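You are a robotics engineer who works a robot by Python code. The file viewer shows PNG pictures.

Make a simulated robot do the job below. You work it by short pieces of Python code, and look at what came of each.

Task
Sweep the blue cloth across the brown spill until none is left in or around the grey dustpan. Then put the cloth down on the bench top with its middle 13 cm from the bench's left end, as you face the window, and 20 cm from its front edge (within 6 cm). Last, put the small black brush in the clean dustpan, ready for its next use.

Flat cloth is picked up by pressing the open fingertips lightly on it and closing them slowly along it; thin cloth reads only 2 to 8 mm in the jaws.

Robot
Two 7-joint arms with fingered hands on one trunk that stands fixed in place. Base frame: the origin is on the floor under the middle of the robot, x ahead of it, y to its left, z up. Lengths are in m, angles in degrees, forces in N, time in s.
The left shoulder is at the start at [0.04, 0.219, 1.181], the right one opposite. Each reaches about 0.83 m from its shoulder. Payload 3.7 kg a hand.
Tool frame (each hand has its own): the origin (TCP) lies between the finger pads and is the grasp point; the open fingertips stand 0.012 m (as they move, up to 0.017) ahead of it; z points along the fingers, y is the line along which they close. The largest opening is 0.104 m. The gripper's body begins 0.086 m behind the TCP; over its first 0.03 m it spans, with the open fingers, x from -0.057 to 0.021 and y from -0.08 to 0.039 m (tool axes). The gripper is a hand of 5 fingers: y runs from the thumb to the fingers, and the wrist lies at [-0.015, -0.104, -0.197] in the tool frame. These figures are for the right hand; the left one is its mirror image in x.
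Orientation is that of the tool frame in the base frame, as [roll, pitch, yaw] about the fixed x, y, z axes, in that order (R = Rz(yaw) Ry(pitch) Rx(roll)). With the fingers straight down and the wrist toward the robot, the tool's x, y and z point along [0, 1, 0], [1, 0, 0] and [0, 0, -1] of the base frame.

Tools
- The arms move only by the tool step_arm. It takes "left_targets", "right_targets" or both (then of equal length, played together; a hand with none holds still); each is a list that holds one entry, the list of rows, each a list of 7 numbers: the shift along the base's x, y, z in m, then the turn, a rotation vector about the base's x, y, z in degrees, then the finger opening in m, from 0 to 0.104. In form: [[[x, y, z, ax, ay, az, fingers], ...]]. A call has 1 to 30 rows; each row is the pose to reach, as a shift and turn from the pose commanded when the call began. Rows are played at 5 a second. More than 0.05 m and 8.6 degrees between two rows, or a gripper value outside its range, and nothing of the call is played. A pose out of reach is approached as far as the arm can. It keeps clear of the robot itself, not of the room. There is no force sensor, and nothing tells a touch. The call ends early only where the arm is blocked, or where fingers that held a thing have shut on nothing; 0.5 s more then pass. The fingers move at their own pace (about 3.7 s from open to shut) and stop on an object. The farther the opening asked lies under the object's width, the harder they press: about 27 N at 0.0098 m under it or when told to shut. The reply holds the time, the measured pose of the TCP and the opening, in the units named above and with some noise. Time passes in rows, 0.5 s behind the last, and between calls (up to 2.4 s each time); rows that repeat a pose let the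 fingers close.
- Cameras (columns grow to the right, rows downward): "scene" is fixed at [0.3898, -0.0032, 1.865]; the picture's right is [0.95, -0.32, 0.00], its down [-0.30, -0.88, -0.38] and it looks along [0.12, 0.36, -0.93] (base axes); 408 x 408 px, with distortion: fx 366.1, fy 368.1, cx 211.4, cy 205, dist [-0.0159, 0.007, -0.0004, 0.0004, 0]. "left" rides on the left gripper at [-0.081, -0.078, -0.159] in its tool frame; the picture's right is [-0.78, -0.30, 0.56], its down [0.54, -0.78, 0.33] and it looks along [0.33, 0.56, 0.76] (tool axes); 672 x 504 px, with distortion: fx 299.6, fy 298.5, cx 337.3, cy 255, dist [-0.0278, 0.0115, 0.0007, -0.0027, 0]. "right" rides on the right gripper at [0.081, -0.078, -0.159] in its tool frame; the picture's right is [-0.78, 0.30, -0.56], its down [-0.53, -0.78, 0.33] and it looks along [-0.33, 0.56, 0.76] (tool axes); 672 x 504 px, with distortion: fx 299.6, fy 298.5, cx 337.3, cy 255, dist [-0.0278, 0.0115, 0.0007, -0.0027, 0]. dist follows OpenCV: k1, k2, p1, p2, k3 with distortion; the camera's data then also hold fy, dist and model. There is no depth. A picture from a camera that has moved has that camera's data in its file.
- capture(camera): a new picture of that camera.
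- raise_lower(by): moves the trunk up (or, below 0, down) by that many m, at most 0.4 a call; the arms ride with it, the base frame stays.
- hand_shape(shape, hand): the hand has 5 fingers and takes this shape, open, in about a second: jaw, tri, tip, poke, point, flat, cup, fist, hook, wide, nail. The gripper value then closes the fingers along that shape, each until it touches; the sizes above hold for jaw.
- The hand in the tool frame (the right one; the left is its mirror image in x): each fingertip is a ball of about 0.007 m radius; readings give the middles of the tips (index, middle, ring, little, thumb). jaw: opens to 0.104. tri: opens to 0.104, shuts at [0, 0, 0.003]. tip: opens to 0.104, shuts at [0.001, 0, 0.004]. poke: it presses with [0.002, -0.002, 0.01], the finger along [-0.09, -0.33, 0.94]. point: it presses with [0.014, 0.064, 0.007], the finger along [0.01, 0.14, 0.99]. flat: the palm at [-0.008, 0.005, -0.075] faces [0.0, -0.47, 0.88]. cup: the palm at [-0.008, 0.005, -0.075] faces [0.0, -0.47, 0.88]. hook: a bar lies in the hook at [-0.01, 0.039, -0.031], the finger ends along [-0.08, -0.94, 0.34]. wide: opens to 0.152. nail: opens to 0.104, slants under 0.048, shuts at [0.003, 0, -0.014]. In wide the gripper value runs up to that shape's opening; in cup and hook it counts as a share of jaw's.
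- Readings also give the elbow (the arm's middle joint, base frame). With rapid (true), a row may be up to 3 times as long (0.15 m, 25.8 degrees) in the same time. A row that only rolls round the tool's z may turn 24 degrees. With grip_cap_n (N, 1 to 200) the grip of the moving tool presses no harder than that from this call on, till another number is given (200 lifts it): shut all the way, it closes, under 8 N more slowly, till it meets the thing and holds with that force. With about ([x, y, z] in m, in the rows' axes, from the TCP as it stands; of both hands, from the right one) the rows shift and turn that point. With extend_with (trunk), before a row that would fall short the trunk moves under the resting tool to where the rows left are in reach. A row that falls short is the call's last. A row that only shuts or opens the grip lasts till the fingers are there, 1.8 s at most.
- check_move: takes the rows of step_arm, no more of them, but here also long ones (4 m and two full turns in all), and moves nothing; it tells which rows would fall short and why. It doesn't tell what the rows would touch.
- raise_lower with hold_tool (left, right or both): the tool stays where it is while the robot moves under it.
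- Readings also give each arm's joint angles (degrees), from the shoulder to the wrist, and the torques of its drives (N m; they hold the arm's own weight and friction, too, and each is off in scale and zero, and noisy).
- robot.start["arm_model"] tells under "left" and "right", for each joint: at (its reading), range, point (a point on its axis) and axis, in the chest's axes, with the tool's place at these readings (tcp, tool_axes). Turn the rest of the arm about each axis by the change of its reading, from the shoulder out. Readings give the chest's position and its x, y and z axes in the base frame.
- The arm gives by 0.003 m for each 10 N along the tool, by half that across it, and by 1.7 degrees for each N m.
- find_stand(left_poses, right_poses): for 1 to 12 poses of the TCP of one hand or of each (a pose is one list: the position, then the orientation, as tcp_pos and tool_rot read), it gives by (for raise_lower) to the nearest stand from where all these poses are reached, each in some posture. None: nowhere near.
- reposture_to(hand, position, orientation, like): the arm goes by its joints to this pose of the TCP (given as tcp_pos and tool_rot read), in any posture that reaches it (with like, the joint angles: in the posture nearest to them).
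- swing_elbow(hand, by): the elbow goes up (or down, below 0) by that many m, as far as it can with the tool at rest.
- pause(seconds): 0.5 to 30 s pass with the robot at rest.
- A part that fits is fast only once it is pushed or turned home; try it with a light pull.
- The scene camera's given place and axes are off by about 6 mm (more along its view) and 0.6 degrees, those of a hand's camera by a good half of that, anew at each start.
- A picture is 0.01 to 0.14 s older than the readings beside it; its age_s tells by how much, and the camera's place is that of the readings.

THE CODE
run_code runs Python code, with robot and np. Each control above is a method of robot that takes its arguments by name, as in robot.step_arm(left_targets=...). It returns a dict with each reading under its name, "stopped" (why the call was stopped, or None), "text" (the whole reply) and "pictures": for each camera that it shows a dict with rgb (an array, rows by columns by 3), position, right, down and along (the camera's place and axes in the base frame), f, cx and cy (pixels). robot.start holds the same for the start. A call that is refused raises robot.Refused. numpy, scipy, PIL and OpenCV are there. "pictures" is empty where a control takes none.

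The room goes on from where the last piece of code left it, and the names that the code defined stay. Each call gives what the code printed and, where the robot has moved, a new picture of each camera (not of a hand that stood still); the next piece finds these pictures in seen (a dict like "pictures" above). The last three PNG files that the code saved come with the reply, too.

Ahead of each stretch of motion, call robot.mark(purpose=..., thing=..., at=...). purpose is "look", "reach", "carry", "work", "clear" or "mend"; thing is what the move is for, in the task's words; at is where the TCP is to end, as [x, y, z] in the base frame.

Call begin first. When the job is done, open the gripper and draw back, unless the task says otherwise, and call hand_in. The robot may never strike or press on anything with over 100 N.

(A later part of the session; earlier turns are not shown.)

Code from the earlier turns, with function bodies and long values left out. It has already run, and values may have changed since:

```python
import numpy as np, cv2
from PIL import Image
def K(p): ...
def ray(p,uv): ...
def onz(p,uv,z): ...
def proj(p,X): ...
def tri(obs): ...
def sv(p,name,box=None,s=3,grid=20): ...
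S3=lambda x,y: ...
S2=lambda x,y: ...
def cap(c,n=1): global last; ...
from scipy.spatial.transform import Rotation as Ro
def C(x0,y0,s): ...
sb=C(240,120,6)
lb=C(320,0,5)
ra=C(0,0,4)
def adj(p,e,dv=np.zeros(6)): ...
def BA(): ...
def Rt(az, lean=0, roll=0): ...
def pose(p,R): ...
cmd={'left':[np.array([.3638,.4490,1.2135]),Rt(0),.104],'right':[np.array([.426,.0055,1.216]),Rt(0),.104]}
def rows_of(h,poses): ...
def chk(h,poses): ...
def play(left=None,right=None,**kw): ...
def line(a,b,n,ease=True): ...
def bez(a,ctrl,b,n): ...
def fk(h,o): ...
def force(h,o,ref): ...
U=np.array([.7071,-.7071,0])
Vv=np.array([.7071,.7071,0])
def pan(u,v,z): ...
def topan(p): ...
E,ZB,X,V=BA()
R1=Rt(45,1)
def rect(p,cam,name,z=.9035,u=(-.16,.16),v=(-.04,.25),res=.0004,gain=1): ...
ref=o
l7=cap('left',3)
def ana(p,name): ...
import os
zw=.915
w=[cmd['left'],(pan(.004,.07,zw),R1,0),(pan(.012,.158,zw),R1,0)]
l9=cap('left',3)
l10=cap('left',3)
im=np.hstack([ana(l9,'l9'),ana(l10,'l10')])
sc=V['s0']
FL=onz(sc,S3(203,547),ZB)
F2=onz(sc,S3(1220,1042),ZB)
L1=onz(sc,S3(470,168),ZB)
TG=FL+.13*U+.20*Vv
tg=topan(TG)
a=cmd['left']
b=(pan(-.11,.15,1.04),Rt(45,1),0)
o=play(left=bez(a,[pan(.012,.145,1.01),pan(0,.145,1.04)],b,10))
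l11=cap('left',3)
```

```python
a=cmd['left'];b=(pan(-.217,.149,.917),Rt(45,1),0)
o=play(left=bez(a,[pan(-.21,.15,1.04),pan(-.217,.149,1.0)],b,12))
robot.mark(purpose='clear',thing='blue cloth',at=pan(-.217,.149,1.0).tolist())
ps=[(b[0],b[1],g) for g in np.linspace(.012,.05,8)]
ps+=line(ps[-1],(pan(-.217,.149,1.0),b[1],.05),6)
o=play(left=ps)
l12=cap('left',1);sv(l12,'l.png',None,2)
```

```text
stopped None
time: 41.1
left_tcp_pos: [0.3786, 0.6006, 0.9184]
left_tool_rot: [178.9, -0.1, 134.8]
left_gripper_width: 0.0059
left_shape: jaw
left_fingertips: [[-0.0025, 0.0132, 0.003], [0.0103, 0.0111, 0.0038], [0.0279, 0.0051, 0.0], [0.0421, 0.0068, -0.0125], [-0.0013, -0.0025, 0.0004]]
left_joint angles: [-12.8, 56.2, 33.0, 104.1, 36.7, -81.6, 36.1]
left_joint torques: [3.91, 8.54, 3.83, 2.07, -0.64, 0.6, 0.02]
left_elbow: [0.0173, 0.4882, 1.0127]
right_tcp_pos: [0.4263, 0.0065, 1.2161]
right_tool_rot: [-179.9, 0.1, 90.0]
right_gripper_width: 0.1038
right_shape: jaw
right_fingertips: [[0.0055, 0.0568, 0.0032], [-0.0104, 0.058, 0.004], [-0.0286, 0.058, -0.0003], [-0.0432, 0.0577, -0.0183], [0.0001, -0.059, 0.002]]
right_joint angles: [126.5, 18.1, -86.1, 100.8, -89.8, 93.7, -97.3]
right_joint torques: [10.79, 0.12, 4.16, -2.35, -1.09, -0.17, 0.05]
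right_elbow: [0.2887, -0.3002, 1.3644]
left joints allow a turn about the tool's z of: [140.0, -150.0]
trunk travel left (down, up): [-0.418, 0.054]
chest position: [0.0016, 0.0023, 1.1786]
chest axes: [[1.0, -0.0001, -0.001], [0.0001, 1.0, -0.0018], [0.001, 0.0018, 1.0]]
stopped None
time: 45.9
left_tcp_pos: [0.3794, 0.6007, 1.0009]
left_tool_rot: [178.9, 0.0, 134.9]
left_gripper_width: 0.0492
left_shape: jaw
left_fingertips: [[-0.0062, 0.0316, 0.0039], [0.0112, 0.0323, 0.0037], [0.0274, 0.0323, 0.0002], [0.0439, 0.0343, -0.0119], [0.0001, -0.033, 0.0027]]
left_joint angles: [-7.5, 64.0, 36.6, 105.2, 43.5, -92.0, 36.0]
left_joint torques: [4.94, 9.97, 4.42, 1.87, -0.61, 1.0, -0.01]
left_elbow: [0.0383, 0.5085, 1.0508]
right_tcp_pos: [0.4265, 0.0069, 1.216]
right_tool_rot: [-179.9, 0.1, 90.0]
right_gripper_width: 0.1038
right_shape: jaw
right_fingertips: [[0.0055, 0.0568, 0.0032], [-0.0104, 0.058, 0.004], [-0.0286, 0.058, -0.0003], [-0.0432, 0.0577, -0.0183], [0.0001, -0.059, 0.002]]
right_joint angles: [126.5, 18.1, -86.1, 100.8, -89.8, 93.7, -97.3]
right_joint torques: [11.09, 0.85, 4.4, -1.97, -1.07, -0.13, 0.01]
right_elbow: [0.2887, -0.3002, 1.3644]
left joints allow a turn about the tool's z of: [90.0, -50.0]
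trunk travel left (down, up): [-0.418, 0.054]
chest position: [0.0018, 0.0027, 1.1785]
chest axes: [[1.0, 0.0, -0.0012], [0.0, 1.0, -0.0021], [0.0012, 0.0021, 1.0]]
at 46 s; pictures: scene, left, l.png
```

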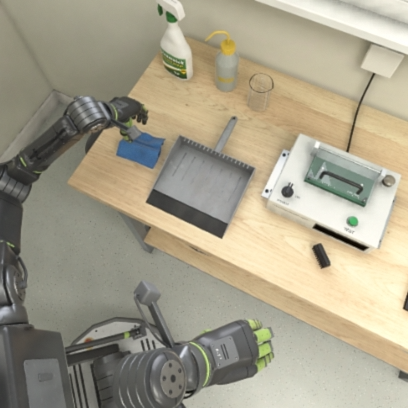

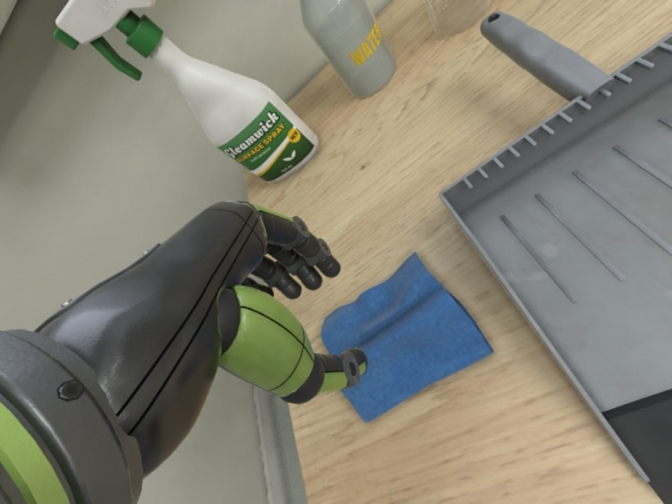

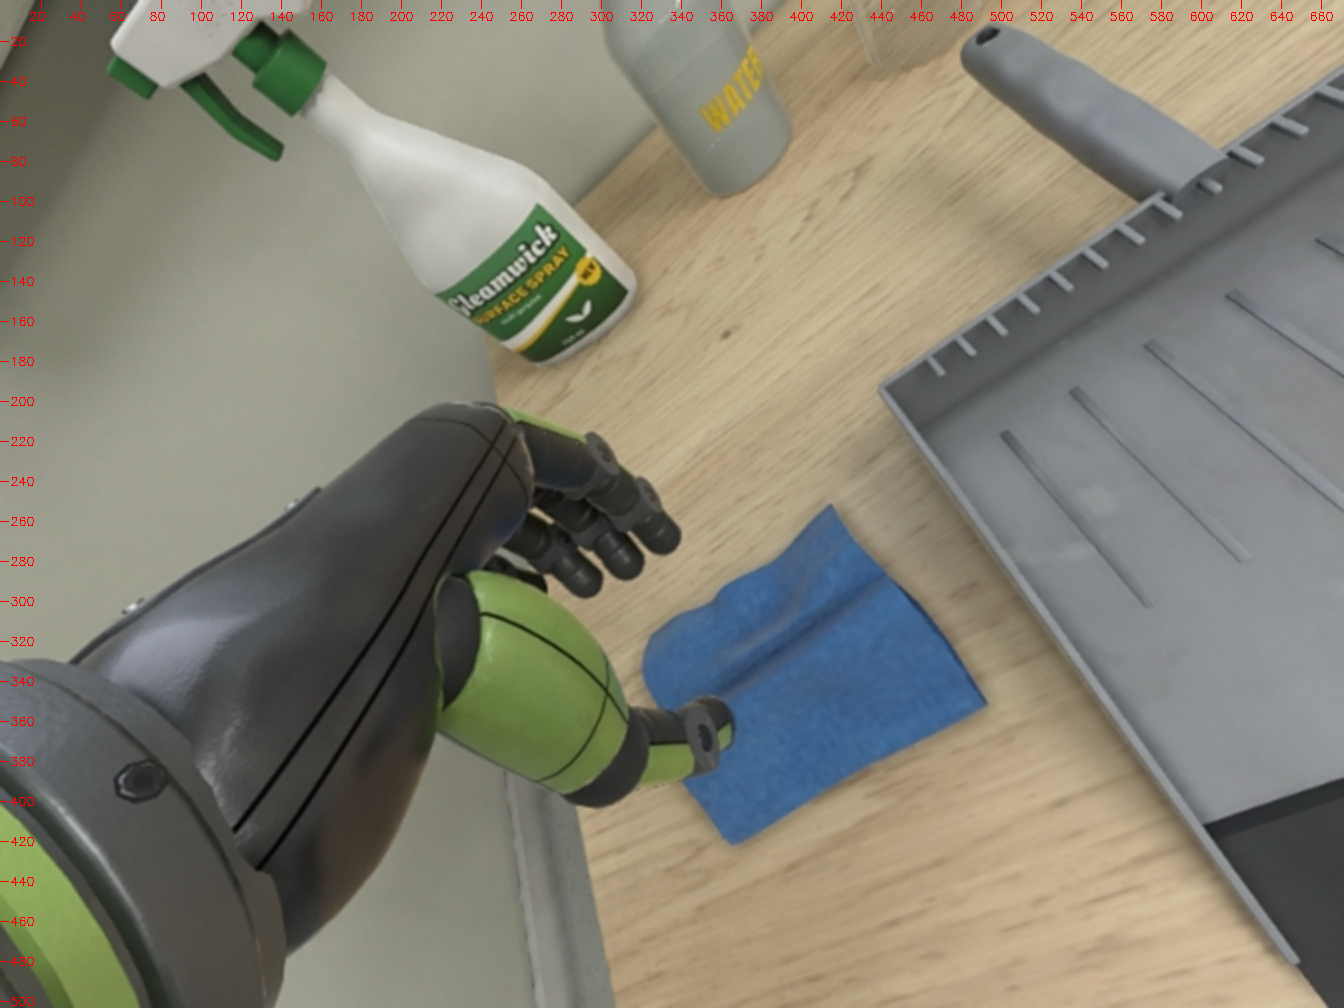

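```python
q=adj(l12,E['left']);cc=np.array([onz(q,S2(*uv),ZB+.004) for uv in [(832,504),(988,704),(733,846),(645,640)]]).mean(0)
print('cloth from left end, front edge',(cc-FL)@U,(cc-FL)@Vv)
A_=tri([(V['s0'],sb(474,748)),(V['l0'],lb(840,328)),(V['r0'],ra(949,580))]);B_=tri([(V['s0'],sb(527,870)),(V['l0'],lb(982,210)),(V['r0'],ra(1048,650))])
print(A_,B_)
print('bristle',onz(V['r0'],ra(909,640),ZB),onz(V['r0'],ra(1017,715),ZB),onz(V['l0'],lb(866,430),ZB),onz(V['l0'],lb(1016,316),ZB),onz(V['l0'],lb(840,411),ZB))
print(X['dispTL'],X['dispTR'],X['green'])
for lean in [0,4,8,12]:
    b=([.73,.119,.99],Rt(0,lean),.044)
    ps=bez(cmd['left'],[[.47,.5,1.02],[.6,.2,1.03]],b,18)
    print(lean,chk('left',ps+[([.744,.119,.928],Rt(0,lean),.044)]))
for p in ps: print(p[0],topan(p[0]))
```

```text
cloth from left end, front edge 0.13459497390667066 0.19481026060685933
(array([0.7436, 0.1509, 0.9432]), [0.0009053768443843011, 0.0010784695399944544, 0.000624925494326607]) (array([0.7433, 0.0981, 0.9444]), [0.004028925929322091, 0.0021231572005666575, 0.00206900414270564])
bristle [0.7368 0.1528 0.9015] [0.7376 0.0955 0.9015] [0.7384 0.1528 0.9015] [0.7382 0.0956 0.9015] [0.7543 0.1531 0.9015]
[0.7535 0.2039 0.9577] [0.8566 0.1002 0.9579] [0.8364 0.1735 0.9819]
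0 every row is in reach
left fingertips at the last pose, as now bent (base frame): [[0.776, 0.111, 0.925], [0.776, 0.128, 0.925], [0.776, 0.145, 0.929], [0.778, 0.16, 0.941], [0.711, 0.117, 0.926]]
4 every row is in reach
left fingertips at the last pose, as now bent (base frame): [[0.776, 0.111, 0.927], [0.776, 0.128, 0.927], [0.776, 0.145, 0.931], [0.777, 0.16, 0.943], [0.711, 0.117, 0.924]]
8 every row is in reach
left fingertips at the last pose, as now bent (base frame): [[0.776, 0.111, 0.929], [0.776, 0.128, 0.929], [0.776, 0.145, 0.933], [0.776, 0.16, 0.946], [0.712, 0.117, 0.921]]
12 every row is in reach
left fingertips at the last pose, as now bent (base frame): [[0.776, 0.111, 0.932], [0.776, 0.128, 0.932], [0.775, 0.145, 0.936], [0.775, 0.16, 0.948], [0.712, 0.117, 0.919]]
[0.3869 0.5938 1.0015] [-0.2064  0.1481  1.0015]
[0.397  0.5811 1.0035] [-0.1903  0.1463  1.0035]
[0.4101 0.5631 1.006 ] [-0.1683  0.1428  1.006 ]
[0.4261 0.5396 1.0087] [-0.1404  0.1375  1.0087]
[0.4447 0.5104 1.0113] [-0.1065  0.1301  1.0113]
[0.4658 0.4761 1.0137] [-0.0673  0.1207  1.0137]
[0.489  0.4374 1.0157] [-0.0236  0.1098  1.0157]
[0.5139 0.3957 1.017 ] [0.0235 0.0979 1.017 ]
[0.54   0.3526 1.0175] [0.0724 0.0858 1.0175]
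[0.5667 0.3099 1.017 ] [0.1215 0.0745 1.017 ]
[0.5935 0.2692 1.0155] [0.1692 0.0647 1.0155]
[0.6197 0.2321 1.013 ] [0.214 0.057 1.013]
[0.6447 0.1997 1.0096] [0.2545 0.0518 1.0096]
[0.6678 0.1729 1.0055] [0.2899 0.0492 1.0055]
[0.6885 0.1518 1.0011] [0.3194 0.0489 1.0011]
[0.7061 0.1362 0.9968] [0.3429 0.0503 0.9968]
[0.7202 0.1255 0.9929] [0.3604 0.0527 0.9929]
[0.73  0.119 0.99 ] [0.3719 0.055  0.99  ]
at 46 s; pictures: scene
```

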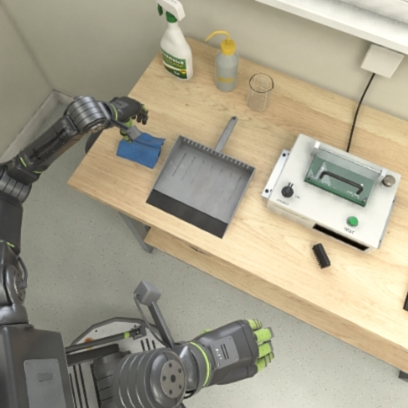

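```python
RB=Rt(0,6)
robot.mark(purpose='reach',thing='small black brush',at=[.745,.116,.929])
b=([.735,.116,.985],RB,.042)
o=play(left=bez(cmd['left'],[[.47,.5,1.02],[.6,.2,1.03]],b,20))
l13=cap('left',2);sv(l13,'l.png',None,2);sv(l13,'m.png',(280,220,480,420),5,10)
```

```text
stopped None
time: 50.5
left_tcp_pos: [0.7361, 0.112, 0.986]
left_tool_rot: [174.2, -0.3, 90.0]
left_gripper_width: 0.0434
left_shape: jaw
left_fingertips: [[-0.0056, 0.0273, 0.0036], [0.0114, 0.0276, 0.0036], [0.0269, 0.0299, -0.0004], [0.0436, 0.0312, -0.0127], [-0.0003, -0.0291, 0.0032]]
left_joint angles: [73.1, 6.2, -43.4, 46.8, 26.0, -68.4, 27.1]
left_joint torques: [15.06, 0.54, 2.38, 4.51, -0.67, 1.28, 0.04]
left_elbow: [0.3462, 0.2411, 1.1034]
right_tcp_pos: [0.4268, 0.0058, 1.2152]
right_tool_rot: [-179.9, 0.0, 90.0]
right_gripper_width: 0.1038
right_shape: jaw
right_fingertips: [[0.0055, 0.0568, 0.0032], [-0.0104, 0.058, 0.004], [-0.0286, 0.058, -0.0003], [-0.0432, 0.0577, -0.0183], [0.0001, -0.059, 0.002]]
right_joint angles: [126.7, 17.9, -86.0, 101.0, -89.6, 93.9, -96.9]
right_joint torques: [10.7, 1.61, 3.96, -2.26, -1.08, -0.17, 0.02]
right_elbow: [0.2863, -0.2959, 1.3675]
left joints allow a turn about the tool's z of: [40.0, -40.0]
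trunk travel left (down, up): [-0.418, 0.054]
chest position: [0.0039, 0.0005, 1.1809]
chest axes: [[1.0, 0.0, -0.0031], [0.0, 1.0, -0.0002], [0.0031, 0.0002, 1.0]]
left pos sd [0. 0. 0.]
at 51 s; pictures: scene, left, l.png, m.png
```

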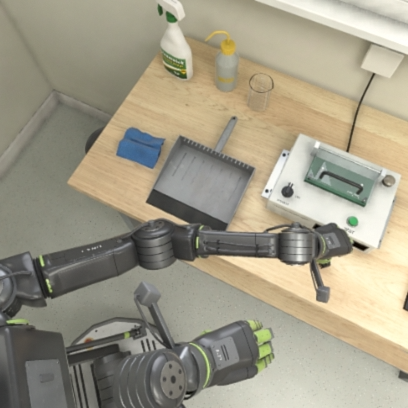

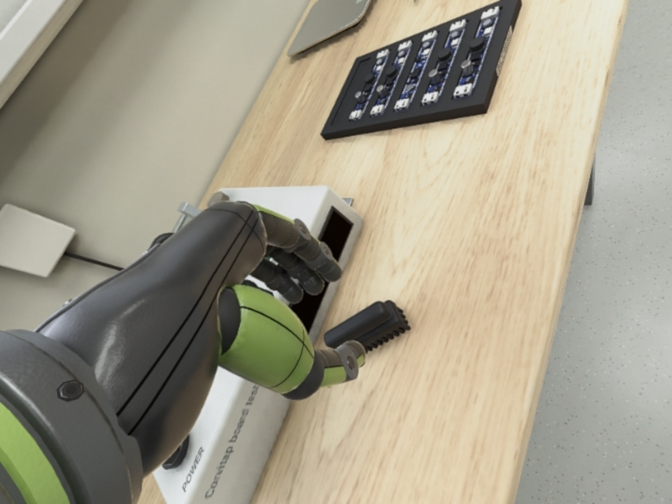

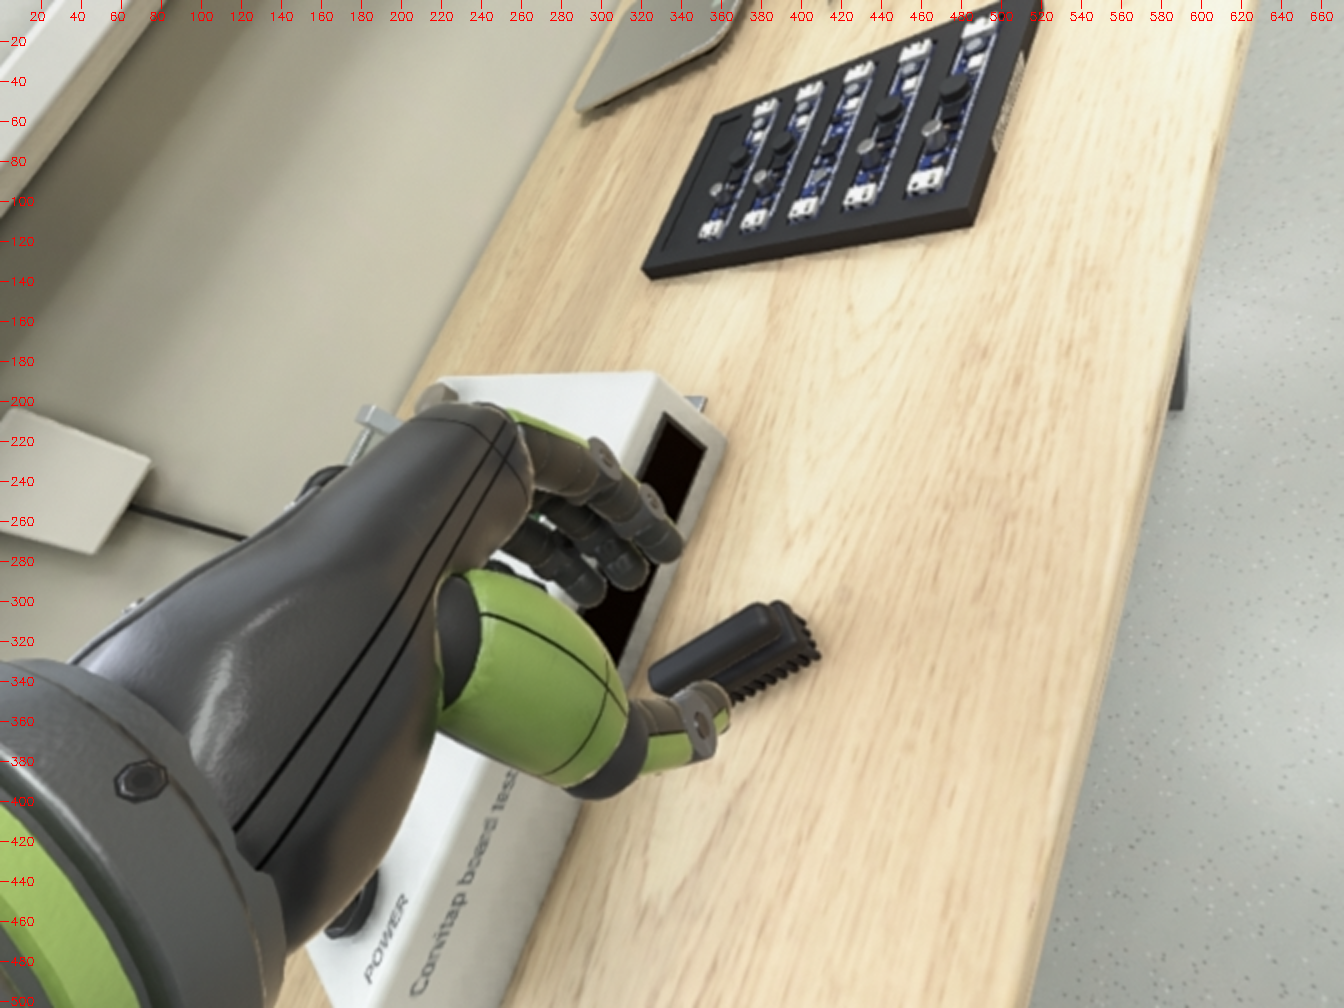

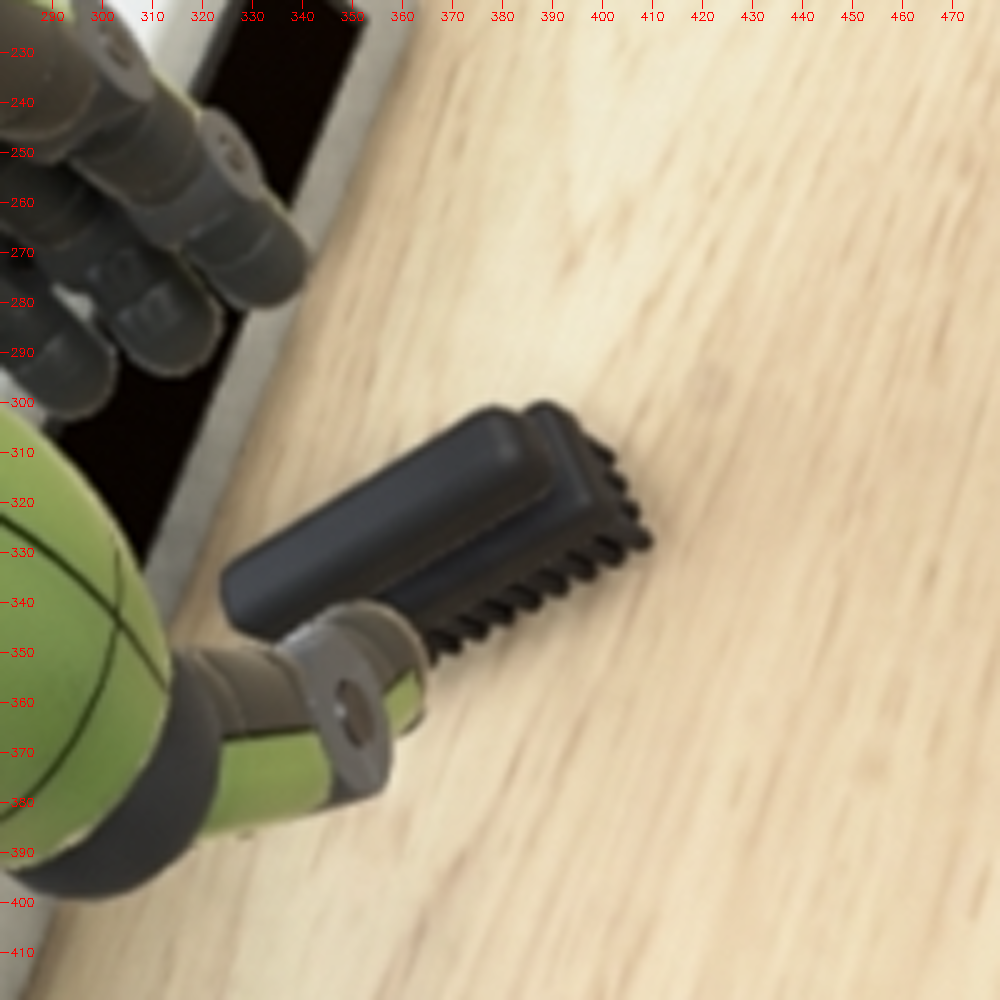

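```python
q=adj(l13,E['left']);cm=C(280,220,5)
print('bristle corner',onz(q,cm(646,544),ZB),onz(q,cm(608,457),ZB))
print('ridge',tri([(q,cm(492,432)),(V['l0'],lb(982,210)),(V['r0'],ra(1048,650))]),tri([(q,cm(240,592)),(V['l0'],lb(840,328)),(V['r0'],ra(949,580))]))
print('block corner',tri([(q,cm(583,497)),(V['l0'],lb(1015,252))]))
print('disp',proj(q,[X['dispTR'],X['dispBR']]),S2(666,411),S2(707,446))
Rm=Ro.from_euler('xyz',o['left_tool_rot'],degrees=True);tips=Rm.apply(o['left_fingertips'])+o['left_tcp_pos']
print(proj(q,tips),cm(262,263),cm(172,330),cm(66,370),cm(375,655))
# overlay a box model
def boxdraw(p,box,s,name):
    a=cv2.resize(np.clip(255*(p['rgb'][box[1]:box[3],box[0]:box[2]]/255.)**.55,0,255).astype(np.uint8),None,fx=s,fy=s,interpolation=cv2.INTER_CUBIC).copy()
    for (hx,hy,z0,z1,col) in [(.012,.032,.917,.928,(255,0,0)),(.007,.028,.928,.945,(0,255,0))]:
        c=np.array([[.7455+i*hx,.1243+j*hy,z] for i in(-1,1) for j in(-1,1) for z in(z0,z1)]);uv=(proj(p,c)-box[:2]+.5)*s
        for i in range(8):
            for j in(1,2,4):
                if not i&j: cv2.line(a,tuple(map(int,uv[i])),tuple(map(int,uv[i|j])),col,1)
    return a
Image.fromarray(np.hstack([boxdraw(q,(315,275,415,375),6,''),boxdraw(V['l0'],(475,35,535,95),10,'')])).save('a.png')
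```

```text
bristle corner [0.7362 0.0977 0.9015] [0.7532 0.0977 0.9015]
ridge (array([0.7447, 0.0998, 0.9447]), [0.00038332791324901383, 0.00037269918785286124, 0.0007059211228711571]) (array([0.7446, 0.151 , 0.9426]), [0.0003173760310721457, 0.0005530618842215065, 0.0006144835803018728])
block corner (array([0.736 , 0.0955, 0.9291]), [0.00019255825710435656, 0.000192558257104378])
disp [[332.3688 203.6706]
 [353.6296 222.2181]] (332.75, 205.25) (353.25, 222.75)
[[333.2431 272.0658]
 [314.893  283.927 ]
 [294.7923 290.5995]
 [266.1891 296.5053]
 [353.4949 351.735 ]] (332.0, 272.2) (314.0, 285.6) (292.8, 293.6) (354.6, 350.6)
at 51 s; pictures: a.png
```

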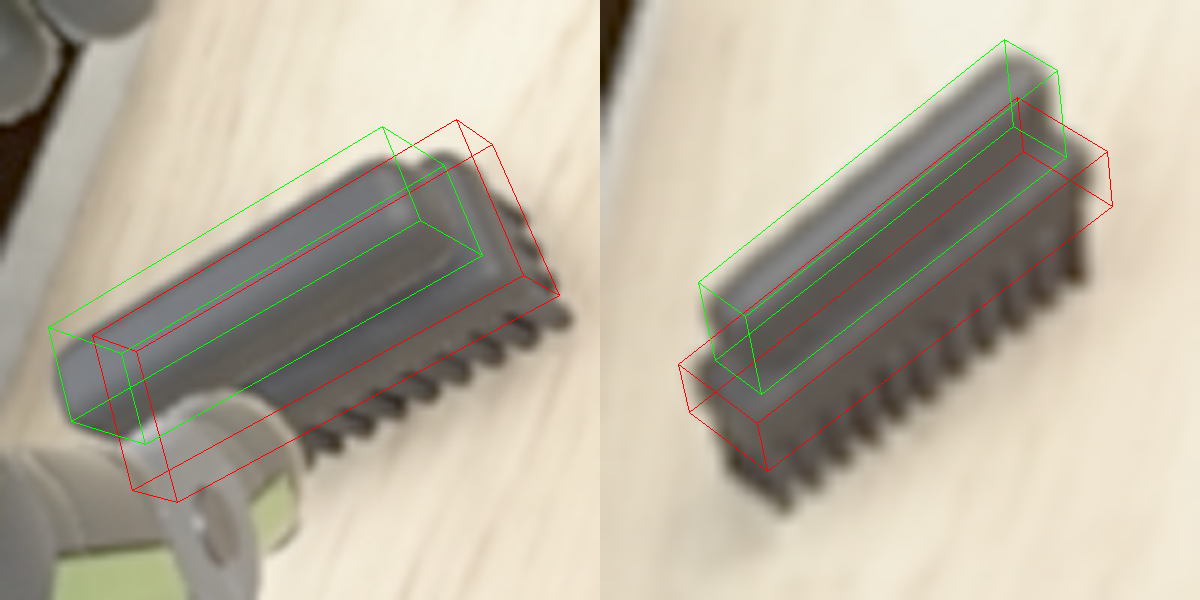

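```python
RB=Rt(0,4)
robot.mark(purpose='reach',thing='small black brush',at=[.7445,.118,.940])
b=(np.array([.744,.122,.939]),RB,.03)
ps=bez(cmd['left'],[[.743,.121,.97]],b,7)
gs=[.038,.034,.03,.03,.03,.03,.03]
ps=[(p,R,g) for (p,R,_),g in zip(ps,gs)]+[(b[0],RB,.024),(b[0],RB,0),(b[0],RB,0)]
o=play(left=ps,grip_cap_n=12)
l14=cap('left',2);sv(l14,'m.png',(240,200,440,400),5,10)
```

```text
stopped None
time: 55.4
left_tcp_pos: [0.7439, 0.121, 0.9401]
left_tool_rot: [175.9, 0.1, 89.9]
left_gripper_width: 0.0079
left_shape: jaw
left_fingertips: [[-0.0057, 0.0122, 0.0046], [0.0109, 0.0107, 0.0032], [0.0282, 0.0087, 0.0006], [0.0428, 0.0078, -0.0124], [-0.0012, -0.0115, 0.0034]]
left_joint angles: [72.0, 4.0, -42.8, 37.3, 26.7, -61.4, 23.9]
left_joint torques: [15.0, 0.55, 1.86, 4.51, -0.43, 1.04, -0.04]
left_elbow: [0.3466, 0.2265, 1.0963]
right_tcp_pos: [0.4269, 0.0056, 1.2152]
right_tool_rot: [-179.9, 0.0, 90.0]
right_gripper_width: 0.1038
right_shape: jaw
right_fingertips: [[0.0055, 0.0568, 0.0032], [-0.0104, 0.058, 0.004], [-0.0286, 0.058, -0.0003], [-0.0432, 0.0577, -0.0183], [0.0001, -0.059, 0.002]]
right_joint angles: [126.7, 17.9, -86.0, 101.0, -89.6, 93.9, -96.9]
right_joint torques: [10.95, 0.39, 3.78, -2.3, -1.07, -0.16, 0.02]
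right_elbow: [0.2863, -0.2959, 1.3675]
left joints allow a turn about the tool's z of: [30.0, -30.0]
trunk travel left (down, up): [-0.418, 0.054]
chest position: [0.0039, 0.0004, 1.1809]
chest axes: [[1.0, 0.0, -0.0031], [0.0, 1.0, -0.0001], [0.0031, 0.0001, 1.0]]
left pos sd [0. 0. 0.]
at 55 s; pictures: scene, left, m.png
```

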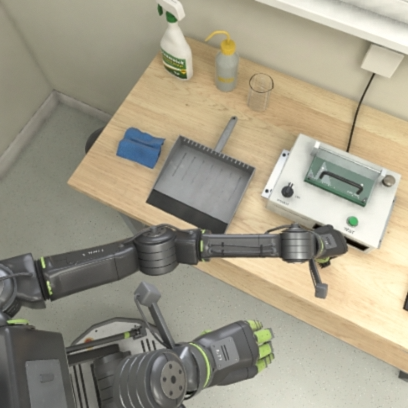

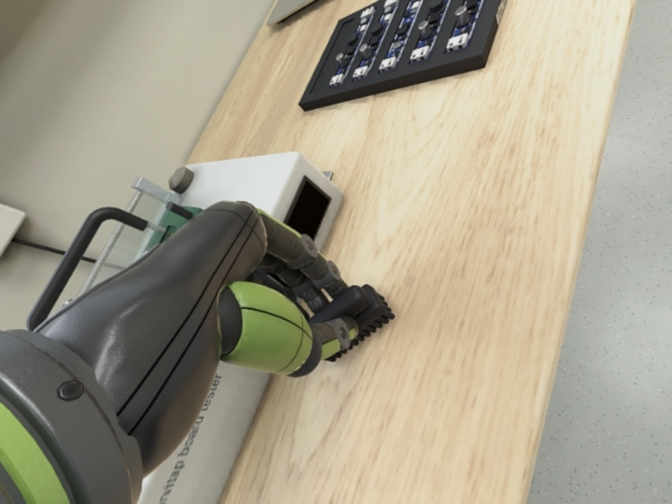

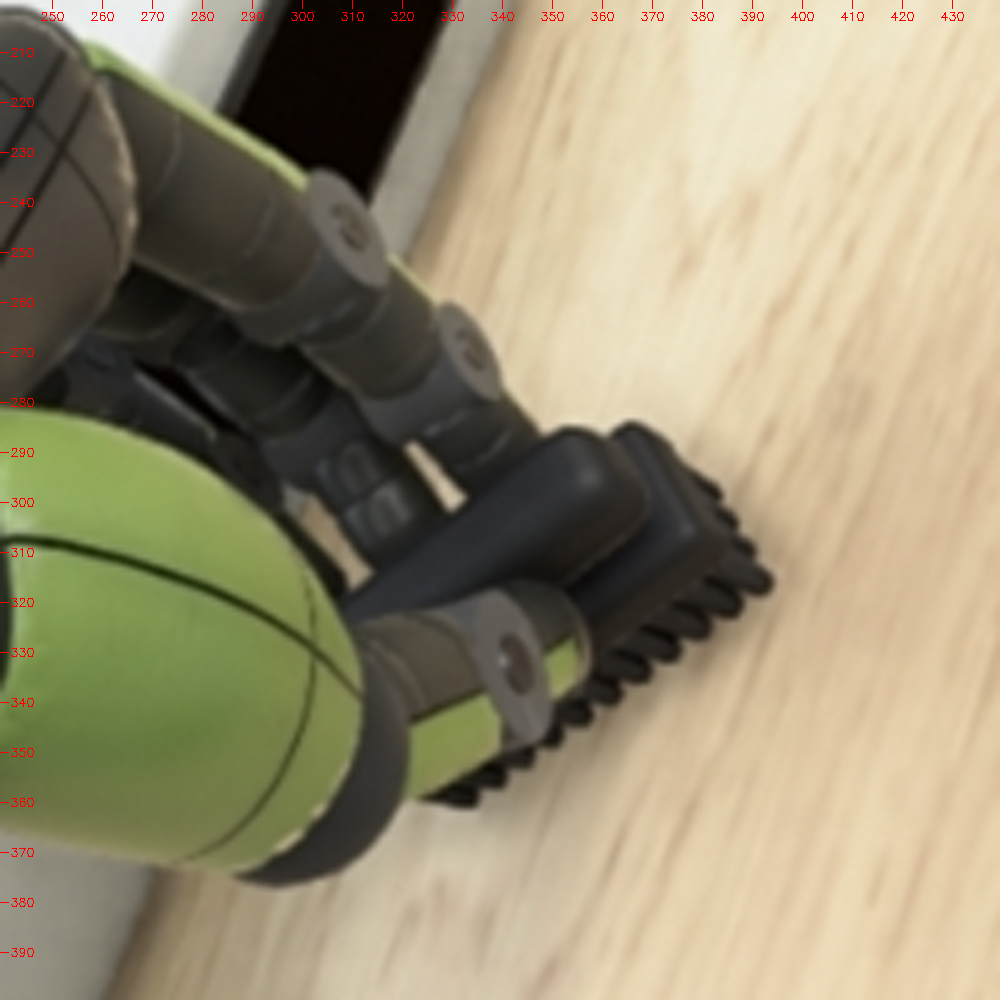

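```python
RP=Rt(45,4)
b=(pan(-.008,.125,.962),RP,0)
ps=bez(cmd['left'],[[.735,.115,1.03],[.62,.2,1.03],pan(-.004,.122,1.06)],b,22)
print(chk('left',ps))
for p in ps: print(topan(p[0]))
robot.mark(purpose='carry',thing='small black brush',at=pan(-.008,.125,.942).tolist())
o=play(left=ps)
l15=cap('left',2);sv(l15,'m.png',(240,200,440,400),5,10);_=rect(l15,'left','b.png',gain=3)
```

```text
every row is in reach
left fingertips at the last pose, as now bent (base frame): [[0.524, 0.44, 0.959], [0.511, 0.451, 0.961], [0.497, 0.462, 0.964], [0.485, 0.471, 0.976], [0.503, 0.427, 0.959]]
[0.3793 0.0661 0.946 ]
[0.3776 0.0648 0.9549]
[0.3739 0.0632 0.9651]
[0.3672 0.0615 0.9757]
[0.3569 0.0598 0.9862]
[0.3422 0.0586 0.9961]
[0.323  0.0582 1.005 ]
[0.2991 0.0588 1.0128]
[0.2711 0.0608 1.0193]
[0.2396 0.0643 1.0242]
[0.2056 0.0694 1.0276]
[0.1706 0.0757 1.0292]
[0.136  0.0831 1.0289]
[0.1031 0.0909 1.0267]
[0.0734 0.0988 1.0225]
[0.048  0.1061 1.0163]
[0.0275 0.1125 1.0084]
[0.0122 0.1175 0.9991]
[0.0019 0.1211 0.989 ]
[-0.0043  0.1234  0.9788]
[-0.0071  0.1246  0.9695]
[-0.008  0.125  0.962]
stopped stopped in row 12 (left hand): the held thing left the tool; the commanded pose is now the measured one
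time: 58.4
left_tcp_pos: [0.6032, 0.2675, 1.0279]
left_tool_rot: [175.9, 0.0, 114.7]
left_gripper_width: 0.0
left_shape: jaw
left_fingertips: [[-0.0062, 0.0059, 0.0052], [0.0108, 0.0054, 0.0036], [0.0281, 0.0045, 0.0], [0.0429, 0.0045, -0.0113], [0.0008, -0.0024, 0.0023]]
left_joint angles: [60.5, 31.8, -36.1, 93.0, 24.3, -101.4, 49.3]
left_joint torques: [12.25, 2.49, 3.7, 2.86, -1.02, 0.78, 0.02]
left_elbow: [0.2899, 0.3746, 1.0601]
right_tcp_pos: [0.4276, 0.0063, 1.2167]
right_tool_rot: [-179.9, 0.0, 90.0]
right_gripper_width: 0.1038
right_shape: jaw
right_fingertips: [[0.0055, 0.0568, 0.0032], [-0.0104, 0.058, 0.004], [-0.0286, 0.058, -0.0003], [-0.0432, 0.0577, -0.0183], [0.0001, -0.059, 0.002]]
right_joint angles: [126.5, 17.9, -86.1, 101.0, -89.8, 93.7, -96.9]
right_joint torques: [10.74, 0.72, 4.09, -1.79, -1.04, -0.08, 0.04]
right_elbow: [0.287, -0.2997, 1.3643]
left joints allow a turn about the tool's z of: [130.0, -30.0]
trunk travel left (down, up): [-0.419, 0.053]
chest position: [0.0029, 0.0003, 1.1808]
chest axes: [[1.0, -0.0001, -0.0029], [0.0, 1.0, -0.0006], [0.0029, 0.0006, 1.0]]
stopped in row 12 (left hand): the held thing left the tool; the commanded pose is now the measured one
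left pos sd [0. 0. 0.]
at 58 s; pictures: scene, left, m.png, b.png
```

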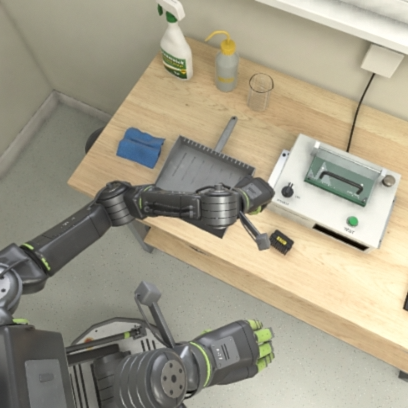

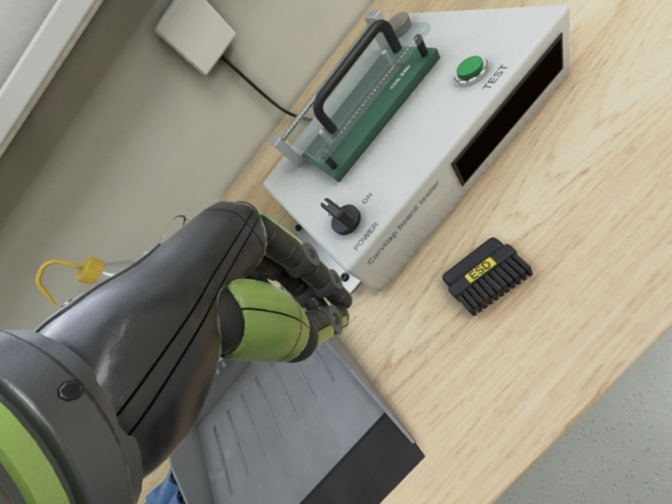

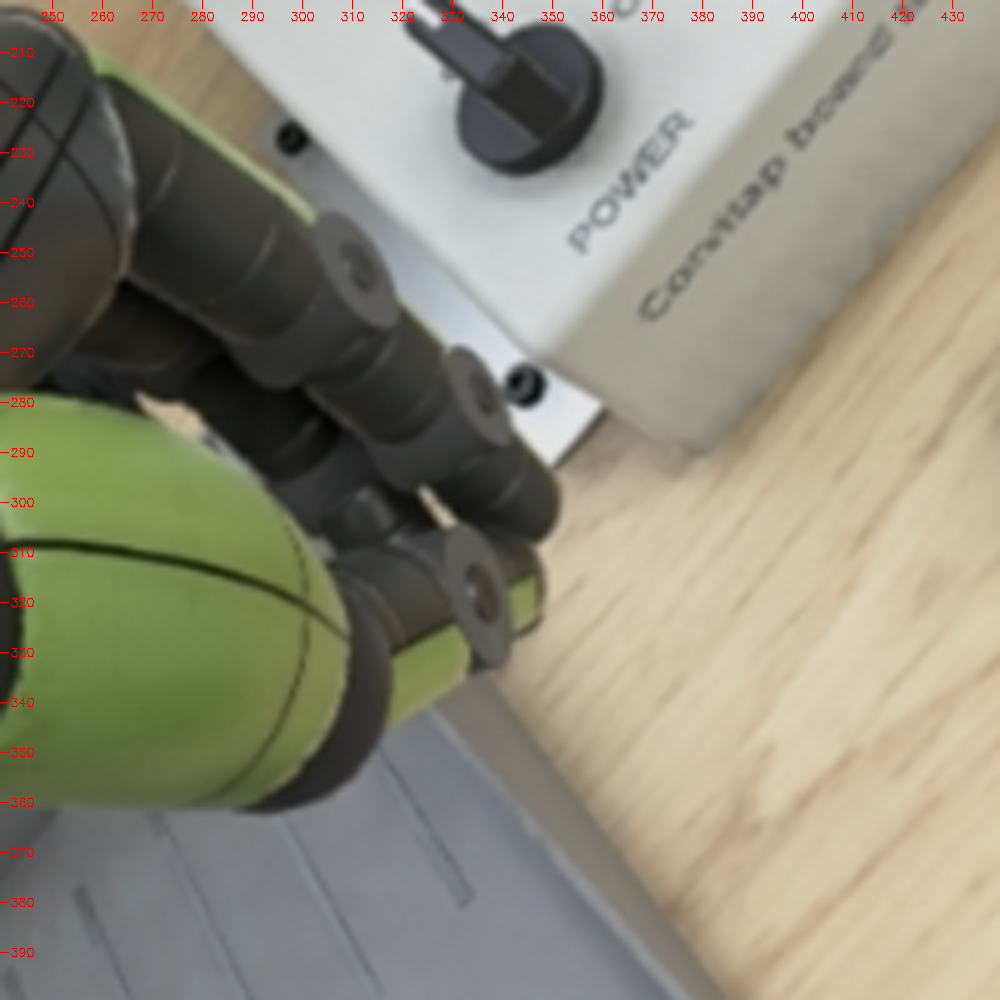

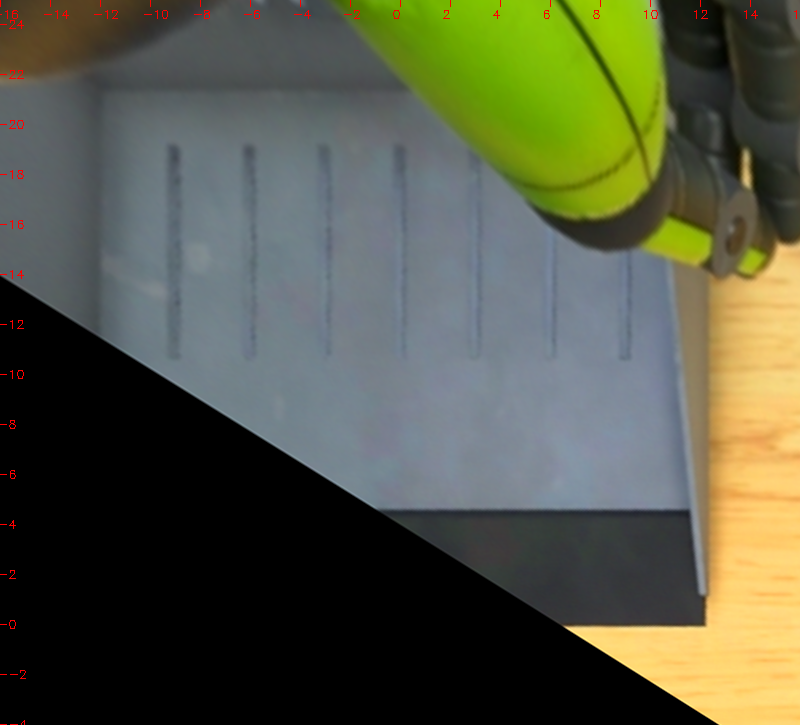

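```python
r15=cap('right',3);s15=cap('scene',3)
def gam(p): q=dict(p);q['rgb']=255*(p['rgb']/255.)**.6;return q
sv(gam(l15),'m.png',(430,220,550,330),8,10)
uv=proj(adj(r15,E['right']),[.66,.19,.91])[0].astype(int);print(uv)
bx=(int(uv[0])-50,int(uv[1])-45,int(uv[0])+50,int(uv[1])+45);print(bx)
sv(gam(r15),'r.png',bx,9,10)
sv(gam(s15),'s.png',(250,210,310,270),12,10)
```

```text
right pos sd [0. 0. 0.]
scene pos sd [0. 0. 0.]
[184 170]
(134, 125, 234, 215)
at 58 s; pictures: m.png, r.png, s.png
```

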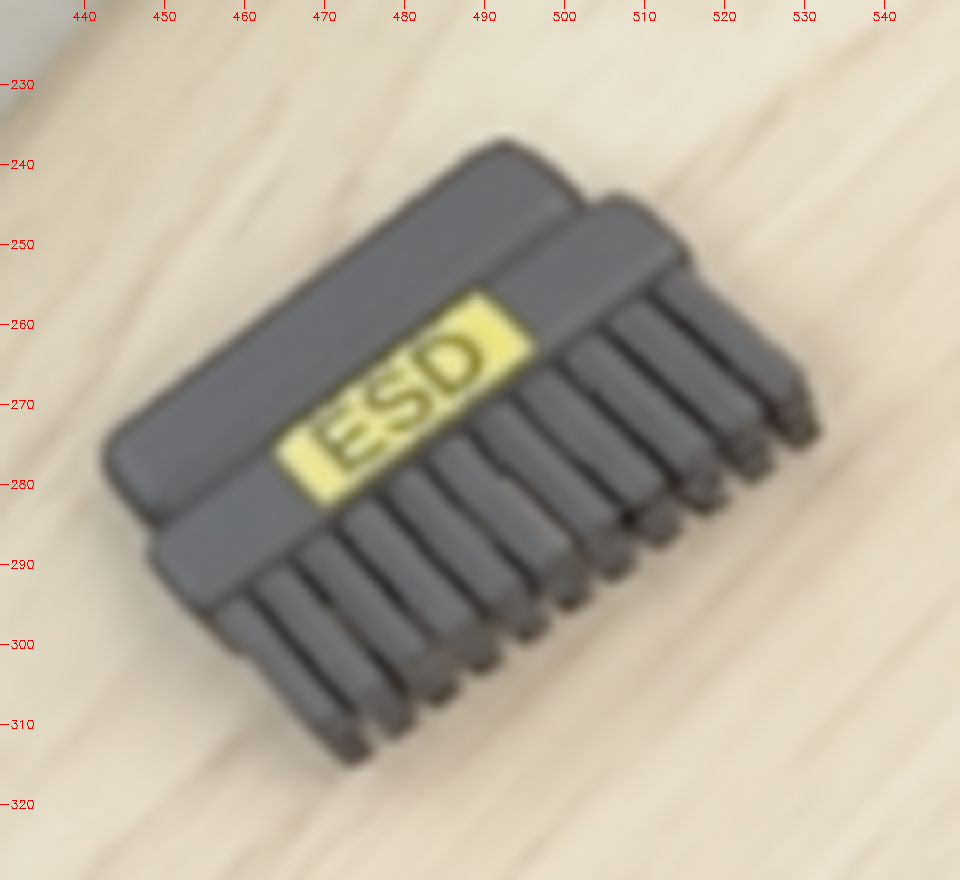

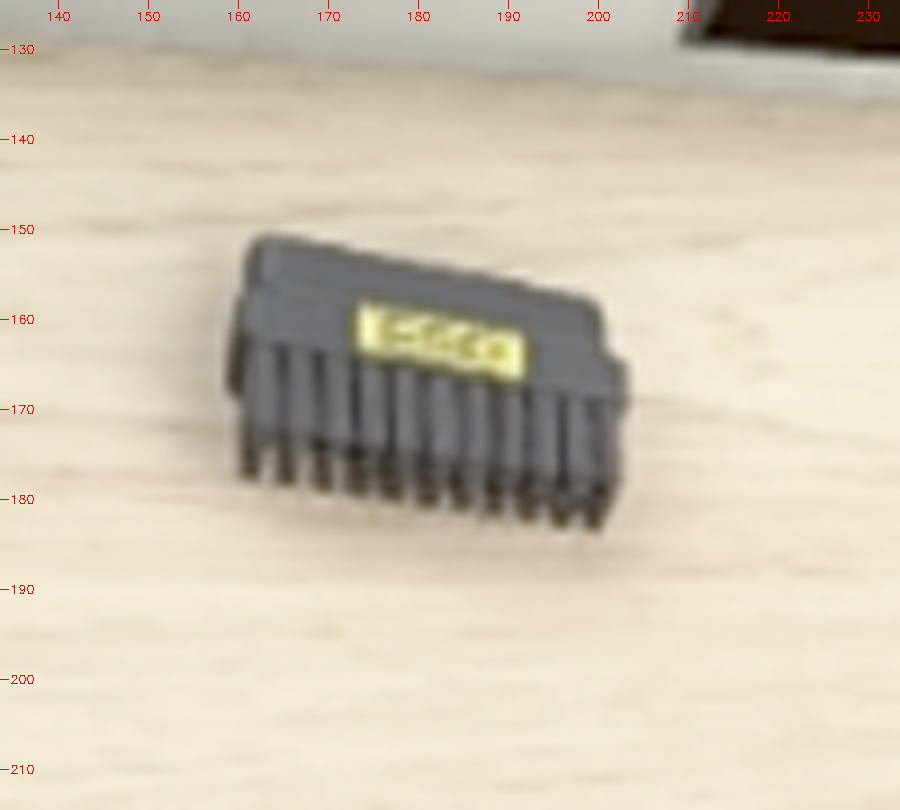

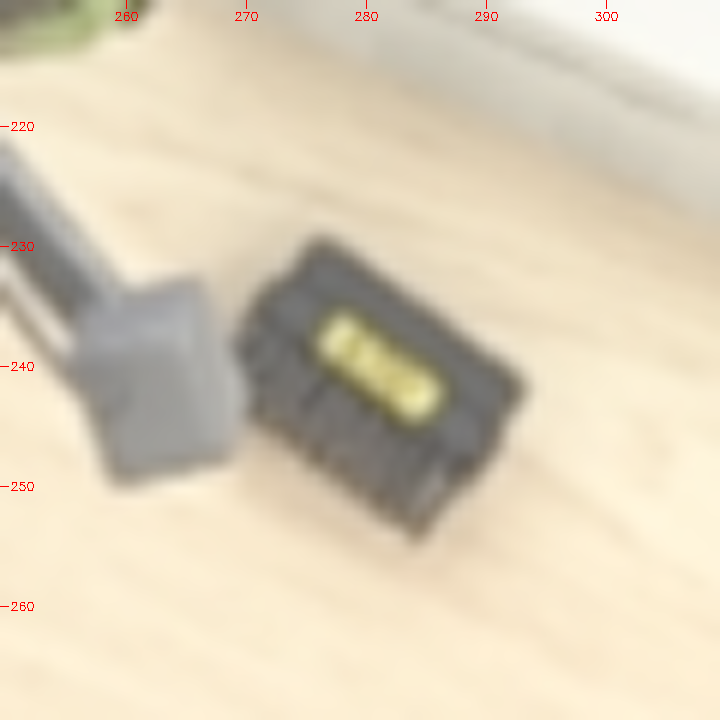

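```python
ql=adj(l15,E['left']);qr=adj(r15,E['right']);cl=C(430,220,8);cr=C(134,125,9)
Y={}
for n,a,b in [('labTL',(272,450),(358,302)),('labTR',(481,289),(523,332)),('labBR',(538,347),(526,379)),('labBL',(326,510),(358,348)),('briL',(352,755),(249,473)),('briR',(803,437),(594,523)),('ridL',(112,448),(258,241)),('ridR',(503,146),(592,303))]:
    Y[n],e=tri([(ql,cl(*a)),(qr,cr(*b))]);print(n,Y[n],topan(Y[n]),np.round(e,4))
for a,b in[('labTL','labTR'),('briL','briR'),('ridL','ridR')]:
    d=Y[b]-Y[a];print(np.degrees(np.arctan2(d[1],d[0]))+90,np.linalg.norm(d))
BC=(Y['briL']+Y['briR']+Y['ridL']+Y['ridR'])/4;print(BC,topan(BC),topan(X['dispTL']))
robot.mark(purpose='mend',thing='small black brush',at=[float(BC[0]),float(BC[1]),.915])
o=robot.hand_shape(shape='tri',hand='left');print(o['text']);cmd['left'][2]=.104
```

```text
labTL [0.6541 0.2085 0.9301] [0.255  0.0646 0.9301] [0.0001 0.0001]
labTR [0.6689 0.1866 0.9297] [0.281  0.0596 0.9297] [0. 0.]
labBR [0.6632 0.1822 0.9259] [0.2801 0.0525 0.9259] [0.0004 0.0004]
labBL [0.6476 0.2041 0.9279] [0.2535 0.0569 0.9279] [0.0002 0.0002]
briL [0.6269 0.208  0.9071] [0.2361 0.0451 0.9071] [0.0004 0.0004]
briR [0.6561 0.161  0.9094] [0.29   0.0325 0.9094] [0.0005 0.0005]
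ridL [0.662  0.2295 0.917 ] [0.2458 0.0851 0.917 ] [0.0003 0.0003]
ridR [0.6888 0.1834 0.9218] [0.2973 0.0714 0.9218] [0.0002 0.0002]
33.909963823744846 0.026440357504581482
31.81684535596372 0.05539131352969216
30.172948596663304 0.05353245117866003
[0.6585 0.1955 0.9138] [0.2673 0.0585 0.9138] [0.3285 0.1317 0.9577]
time: 59.3
left_tcp_pos: [0.6041, 0.2692, 1.0296]
left_tool_rot: [175.9, 0.0, 114.8]
left_gripper_width: 0.0989
left_shape: tri
left_fingertips: [[-0.0086, 0.0569, 0.0031], [0.0093, 0.0551, 0.0056], [0.025, -0.0092, -0.0524], [0.0346, -0.0098, -0.0573], [0.0003, -0.0579, 0.0018]]
left_joint angles: [60.6, 31.8, -36.2, 92.9, 24.3, -101.5, 49.2]
left_joint torques: [12.55, 1.74, 3.94, 2.8, -0.92, 1.0, 0.01]
left_elbow: [0.2899, 0.3746, 1.0601]
right_tcp_pos: [0.4262, 0.0071, 1.2154]
right_tool_rot: [-179.9, 0.1, 90.0]
right_gripper_width: 0.1038
right_shape: jaw
right_fingertips: [[0.0055, 0.0568, 0.0032], [-0.0104, 0.058, 0.004], [-0.0286, 0.058, -0.0003], [-0.0432, 0.0577, -0.0183], [0.0001, -0.059, 0.002]]
right_joint angles: [126.5, 17.9, -86.1, 101.1, -89.8, 93.8, -96.8]
right_joint torques: [10.92, 0.43, 4.79, -2.12, -1.07, -0.14, 0.02]
right_elbow: [0.2867, -0.2955, 1.369]
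trunk travel left (down, up): [-0.419, 0.053]
chest position: [0.0025, 0.0006, 1.1808]
chest axes: [[1.0, 0.0, -0.0026], [0.0, 1.0, -0.0009], [0.0026, 0.0009, 1.0]]
at 59 s; pictures: scene, left
```

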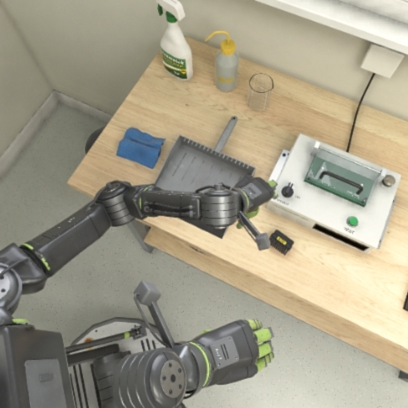

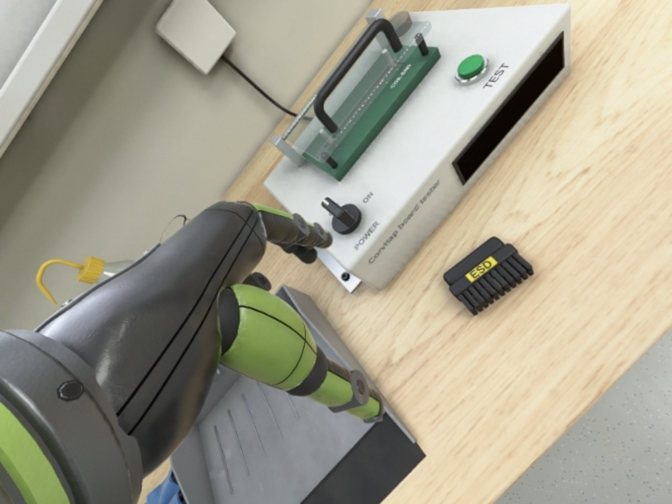

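```python
RG=Rt(32,3)
b=(np.array([.658,.195,.9155]),RG,.066)
ps=bez(cmd['left'],[[.655,.193,1.02],[.658,.195,.97]],b,13)
ps=[(p,R,max(.066,.1-.0055*(i+1))) for i,(p,R,_) in enumerate(ps)]
print(chk('left',ps))
o=play(left=ps)
l16=cap('left',2);sv(gam(l16),'m.png',(260,210,460,410),5,10)
Rm=Ro.from_euler('xyz',o['left_tool_rot'],degrees=True);print(Rm.apply(o['left_fingertips'])+o['left_tcp_pos'])
```

```text
every row is in reach
left fingertips at the last pose, as now bent (base frame): [[0.713, 0.218, 0.916], [0.702, 0.232, 0.914], [0.637, 0.21, 0.968], [0.63, 0.218, 0.973], [0.611, 0.164, 0.911]]
stopped None
time: 62.9
left_tcp_pos: [0.6604, 0.196, 0.9166]
left_tool_rot: [177.0, -0.1, 121.8]
left_gripper_width: 0.068
left_shape: tri
left_fingertips: [[-0.0091, 0.041, 0.0032], [0.0092, 0.04, 0.0037], [0.0244, -0.0067, -0.0553], [0.0361, -0.0081, -0.0612], [-0.0004, -0.0397, 0.004]]
left_joint angles: [58.3, 16.1, -43.8, 70.3, 10.9, -89.4, 60.1]
left_joint torques: [13.98, 0.54, 3.0, 3.6, -1.06, 0.7, -0.01]
left_elbow: [0.3125, 0.2912, 1.0335]
right_tcp_pos: [0.4267, 0.0058, 1.2163]
right_tool_rot: [-179.9, 0.0, 90.0]
right_gripper_width: 0.1038
right_shape: jaw
right_fingertips: [[0.0055, 0.0568, 0.0032], [-0.0104, 0.058, 0.004], [-0.0286, 0.058, -0.0003], [-0.0432, 0.0577, -0.0183], [0.0001, -0.059, 0.002]]
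right_joint angles: [126.6, 17.9, -86.1, 101.1, -89.8, 93.8, -96.8]
right_joint torques: [10.95, 0.32, 4.16, -1.83, -1.11, -0.14, -0.05]
right_elbow: [0.2877, -0.2959, 1.3657]
left joints allow a turn about the tool's z of: [100.0, -50.0]
trunk travel left (down, up): [-0.419, 0.053]
chest position: [0.0028, 0.0001, 1.1808]
chest axes: [[1.0, 0.0, -0.0028], [0.0, 1.0, -0.0005], [0.0028, 0.0005, 1.0]]
left pos sd [0. 0. 0.]
[[0.7001 0.2099 0.9155]
 [0.6897 0.225  0.915 ]
 [0.6394 0.2116 0.9715]
 [0.6318 0.2206 0.9774]
 [0.6271 0.1749 0.9105]]
at 63 s; pictures: scene, left, m.png
```

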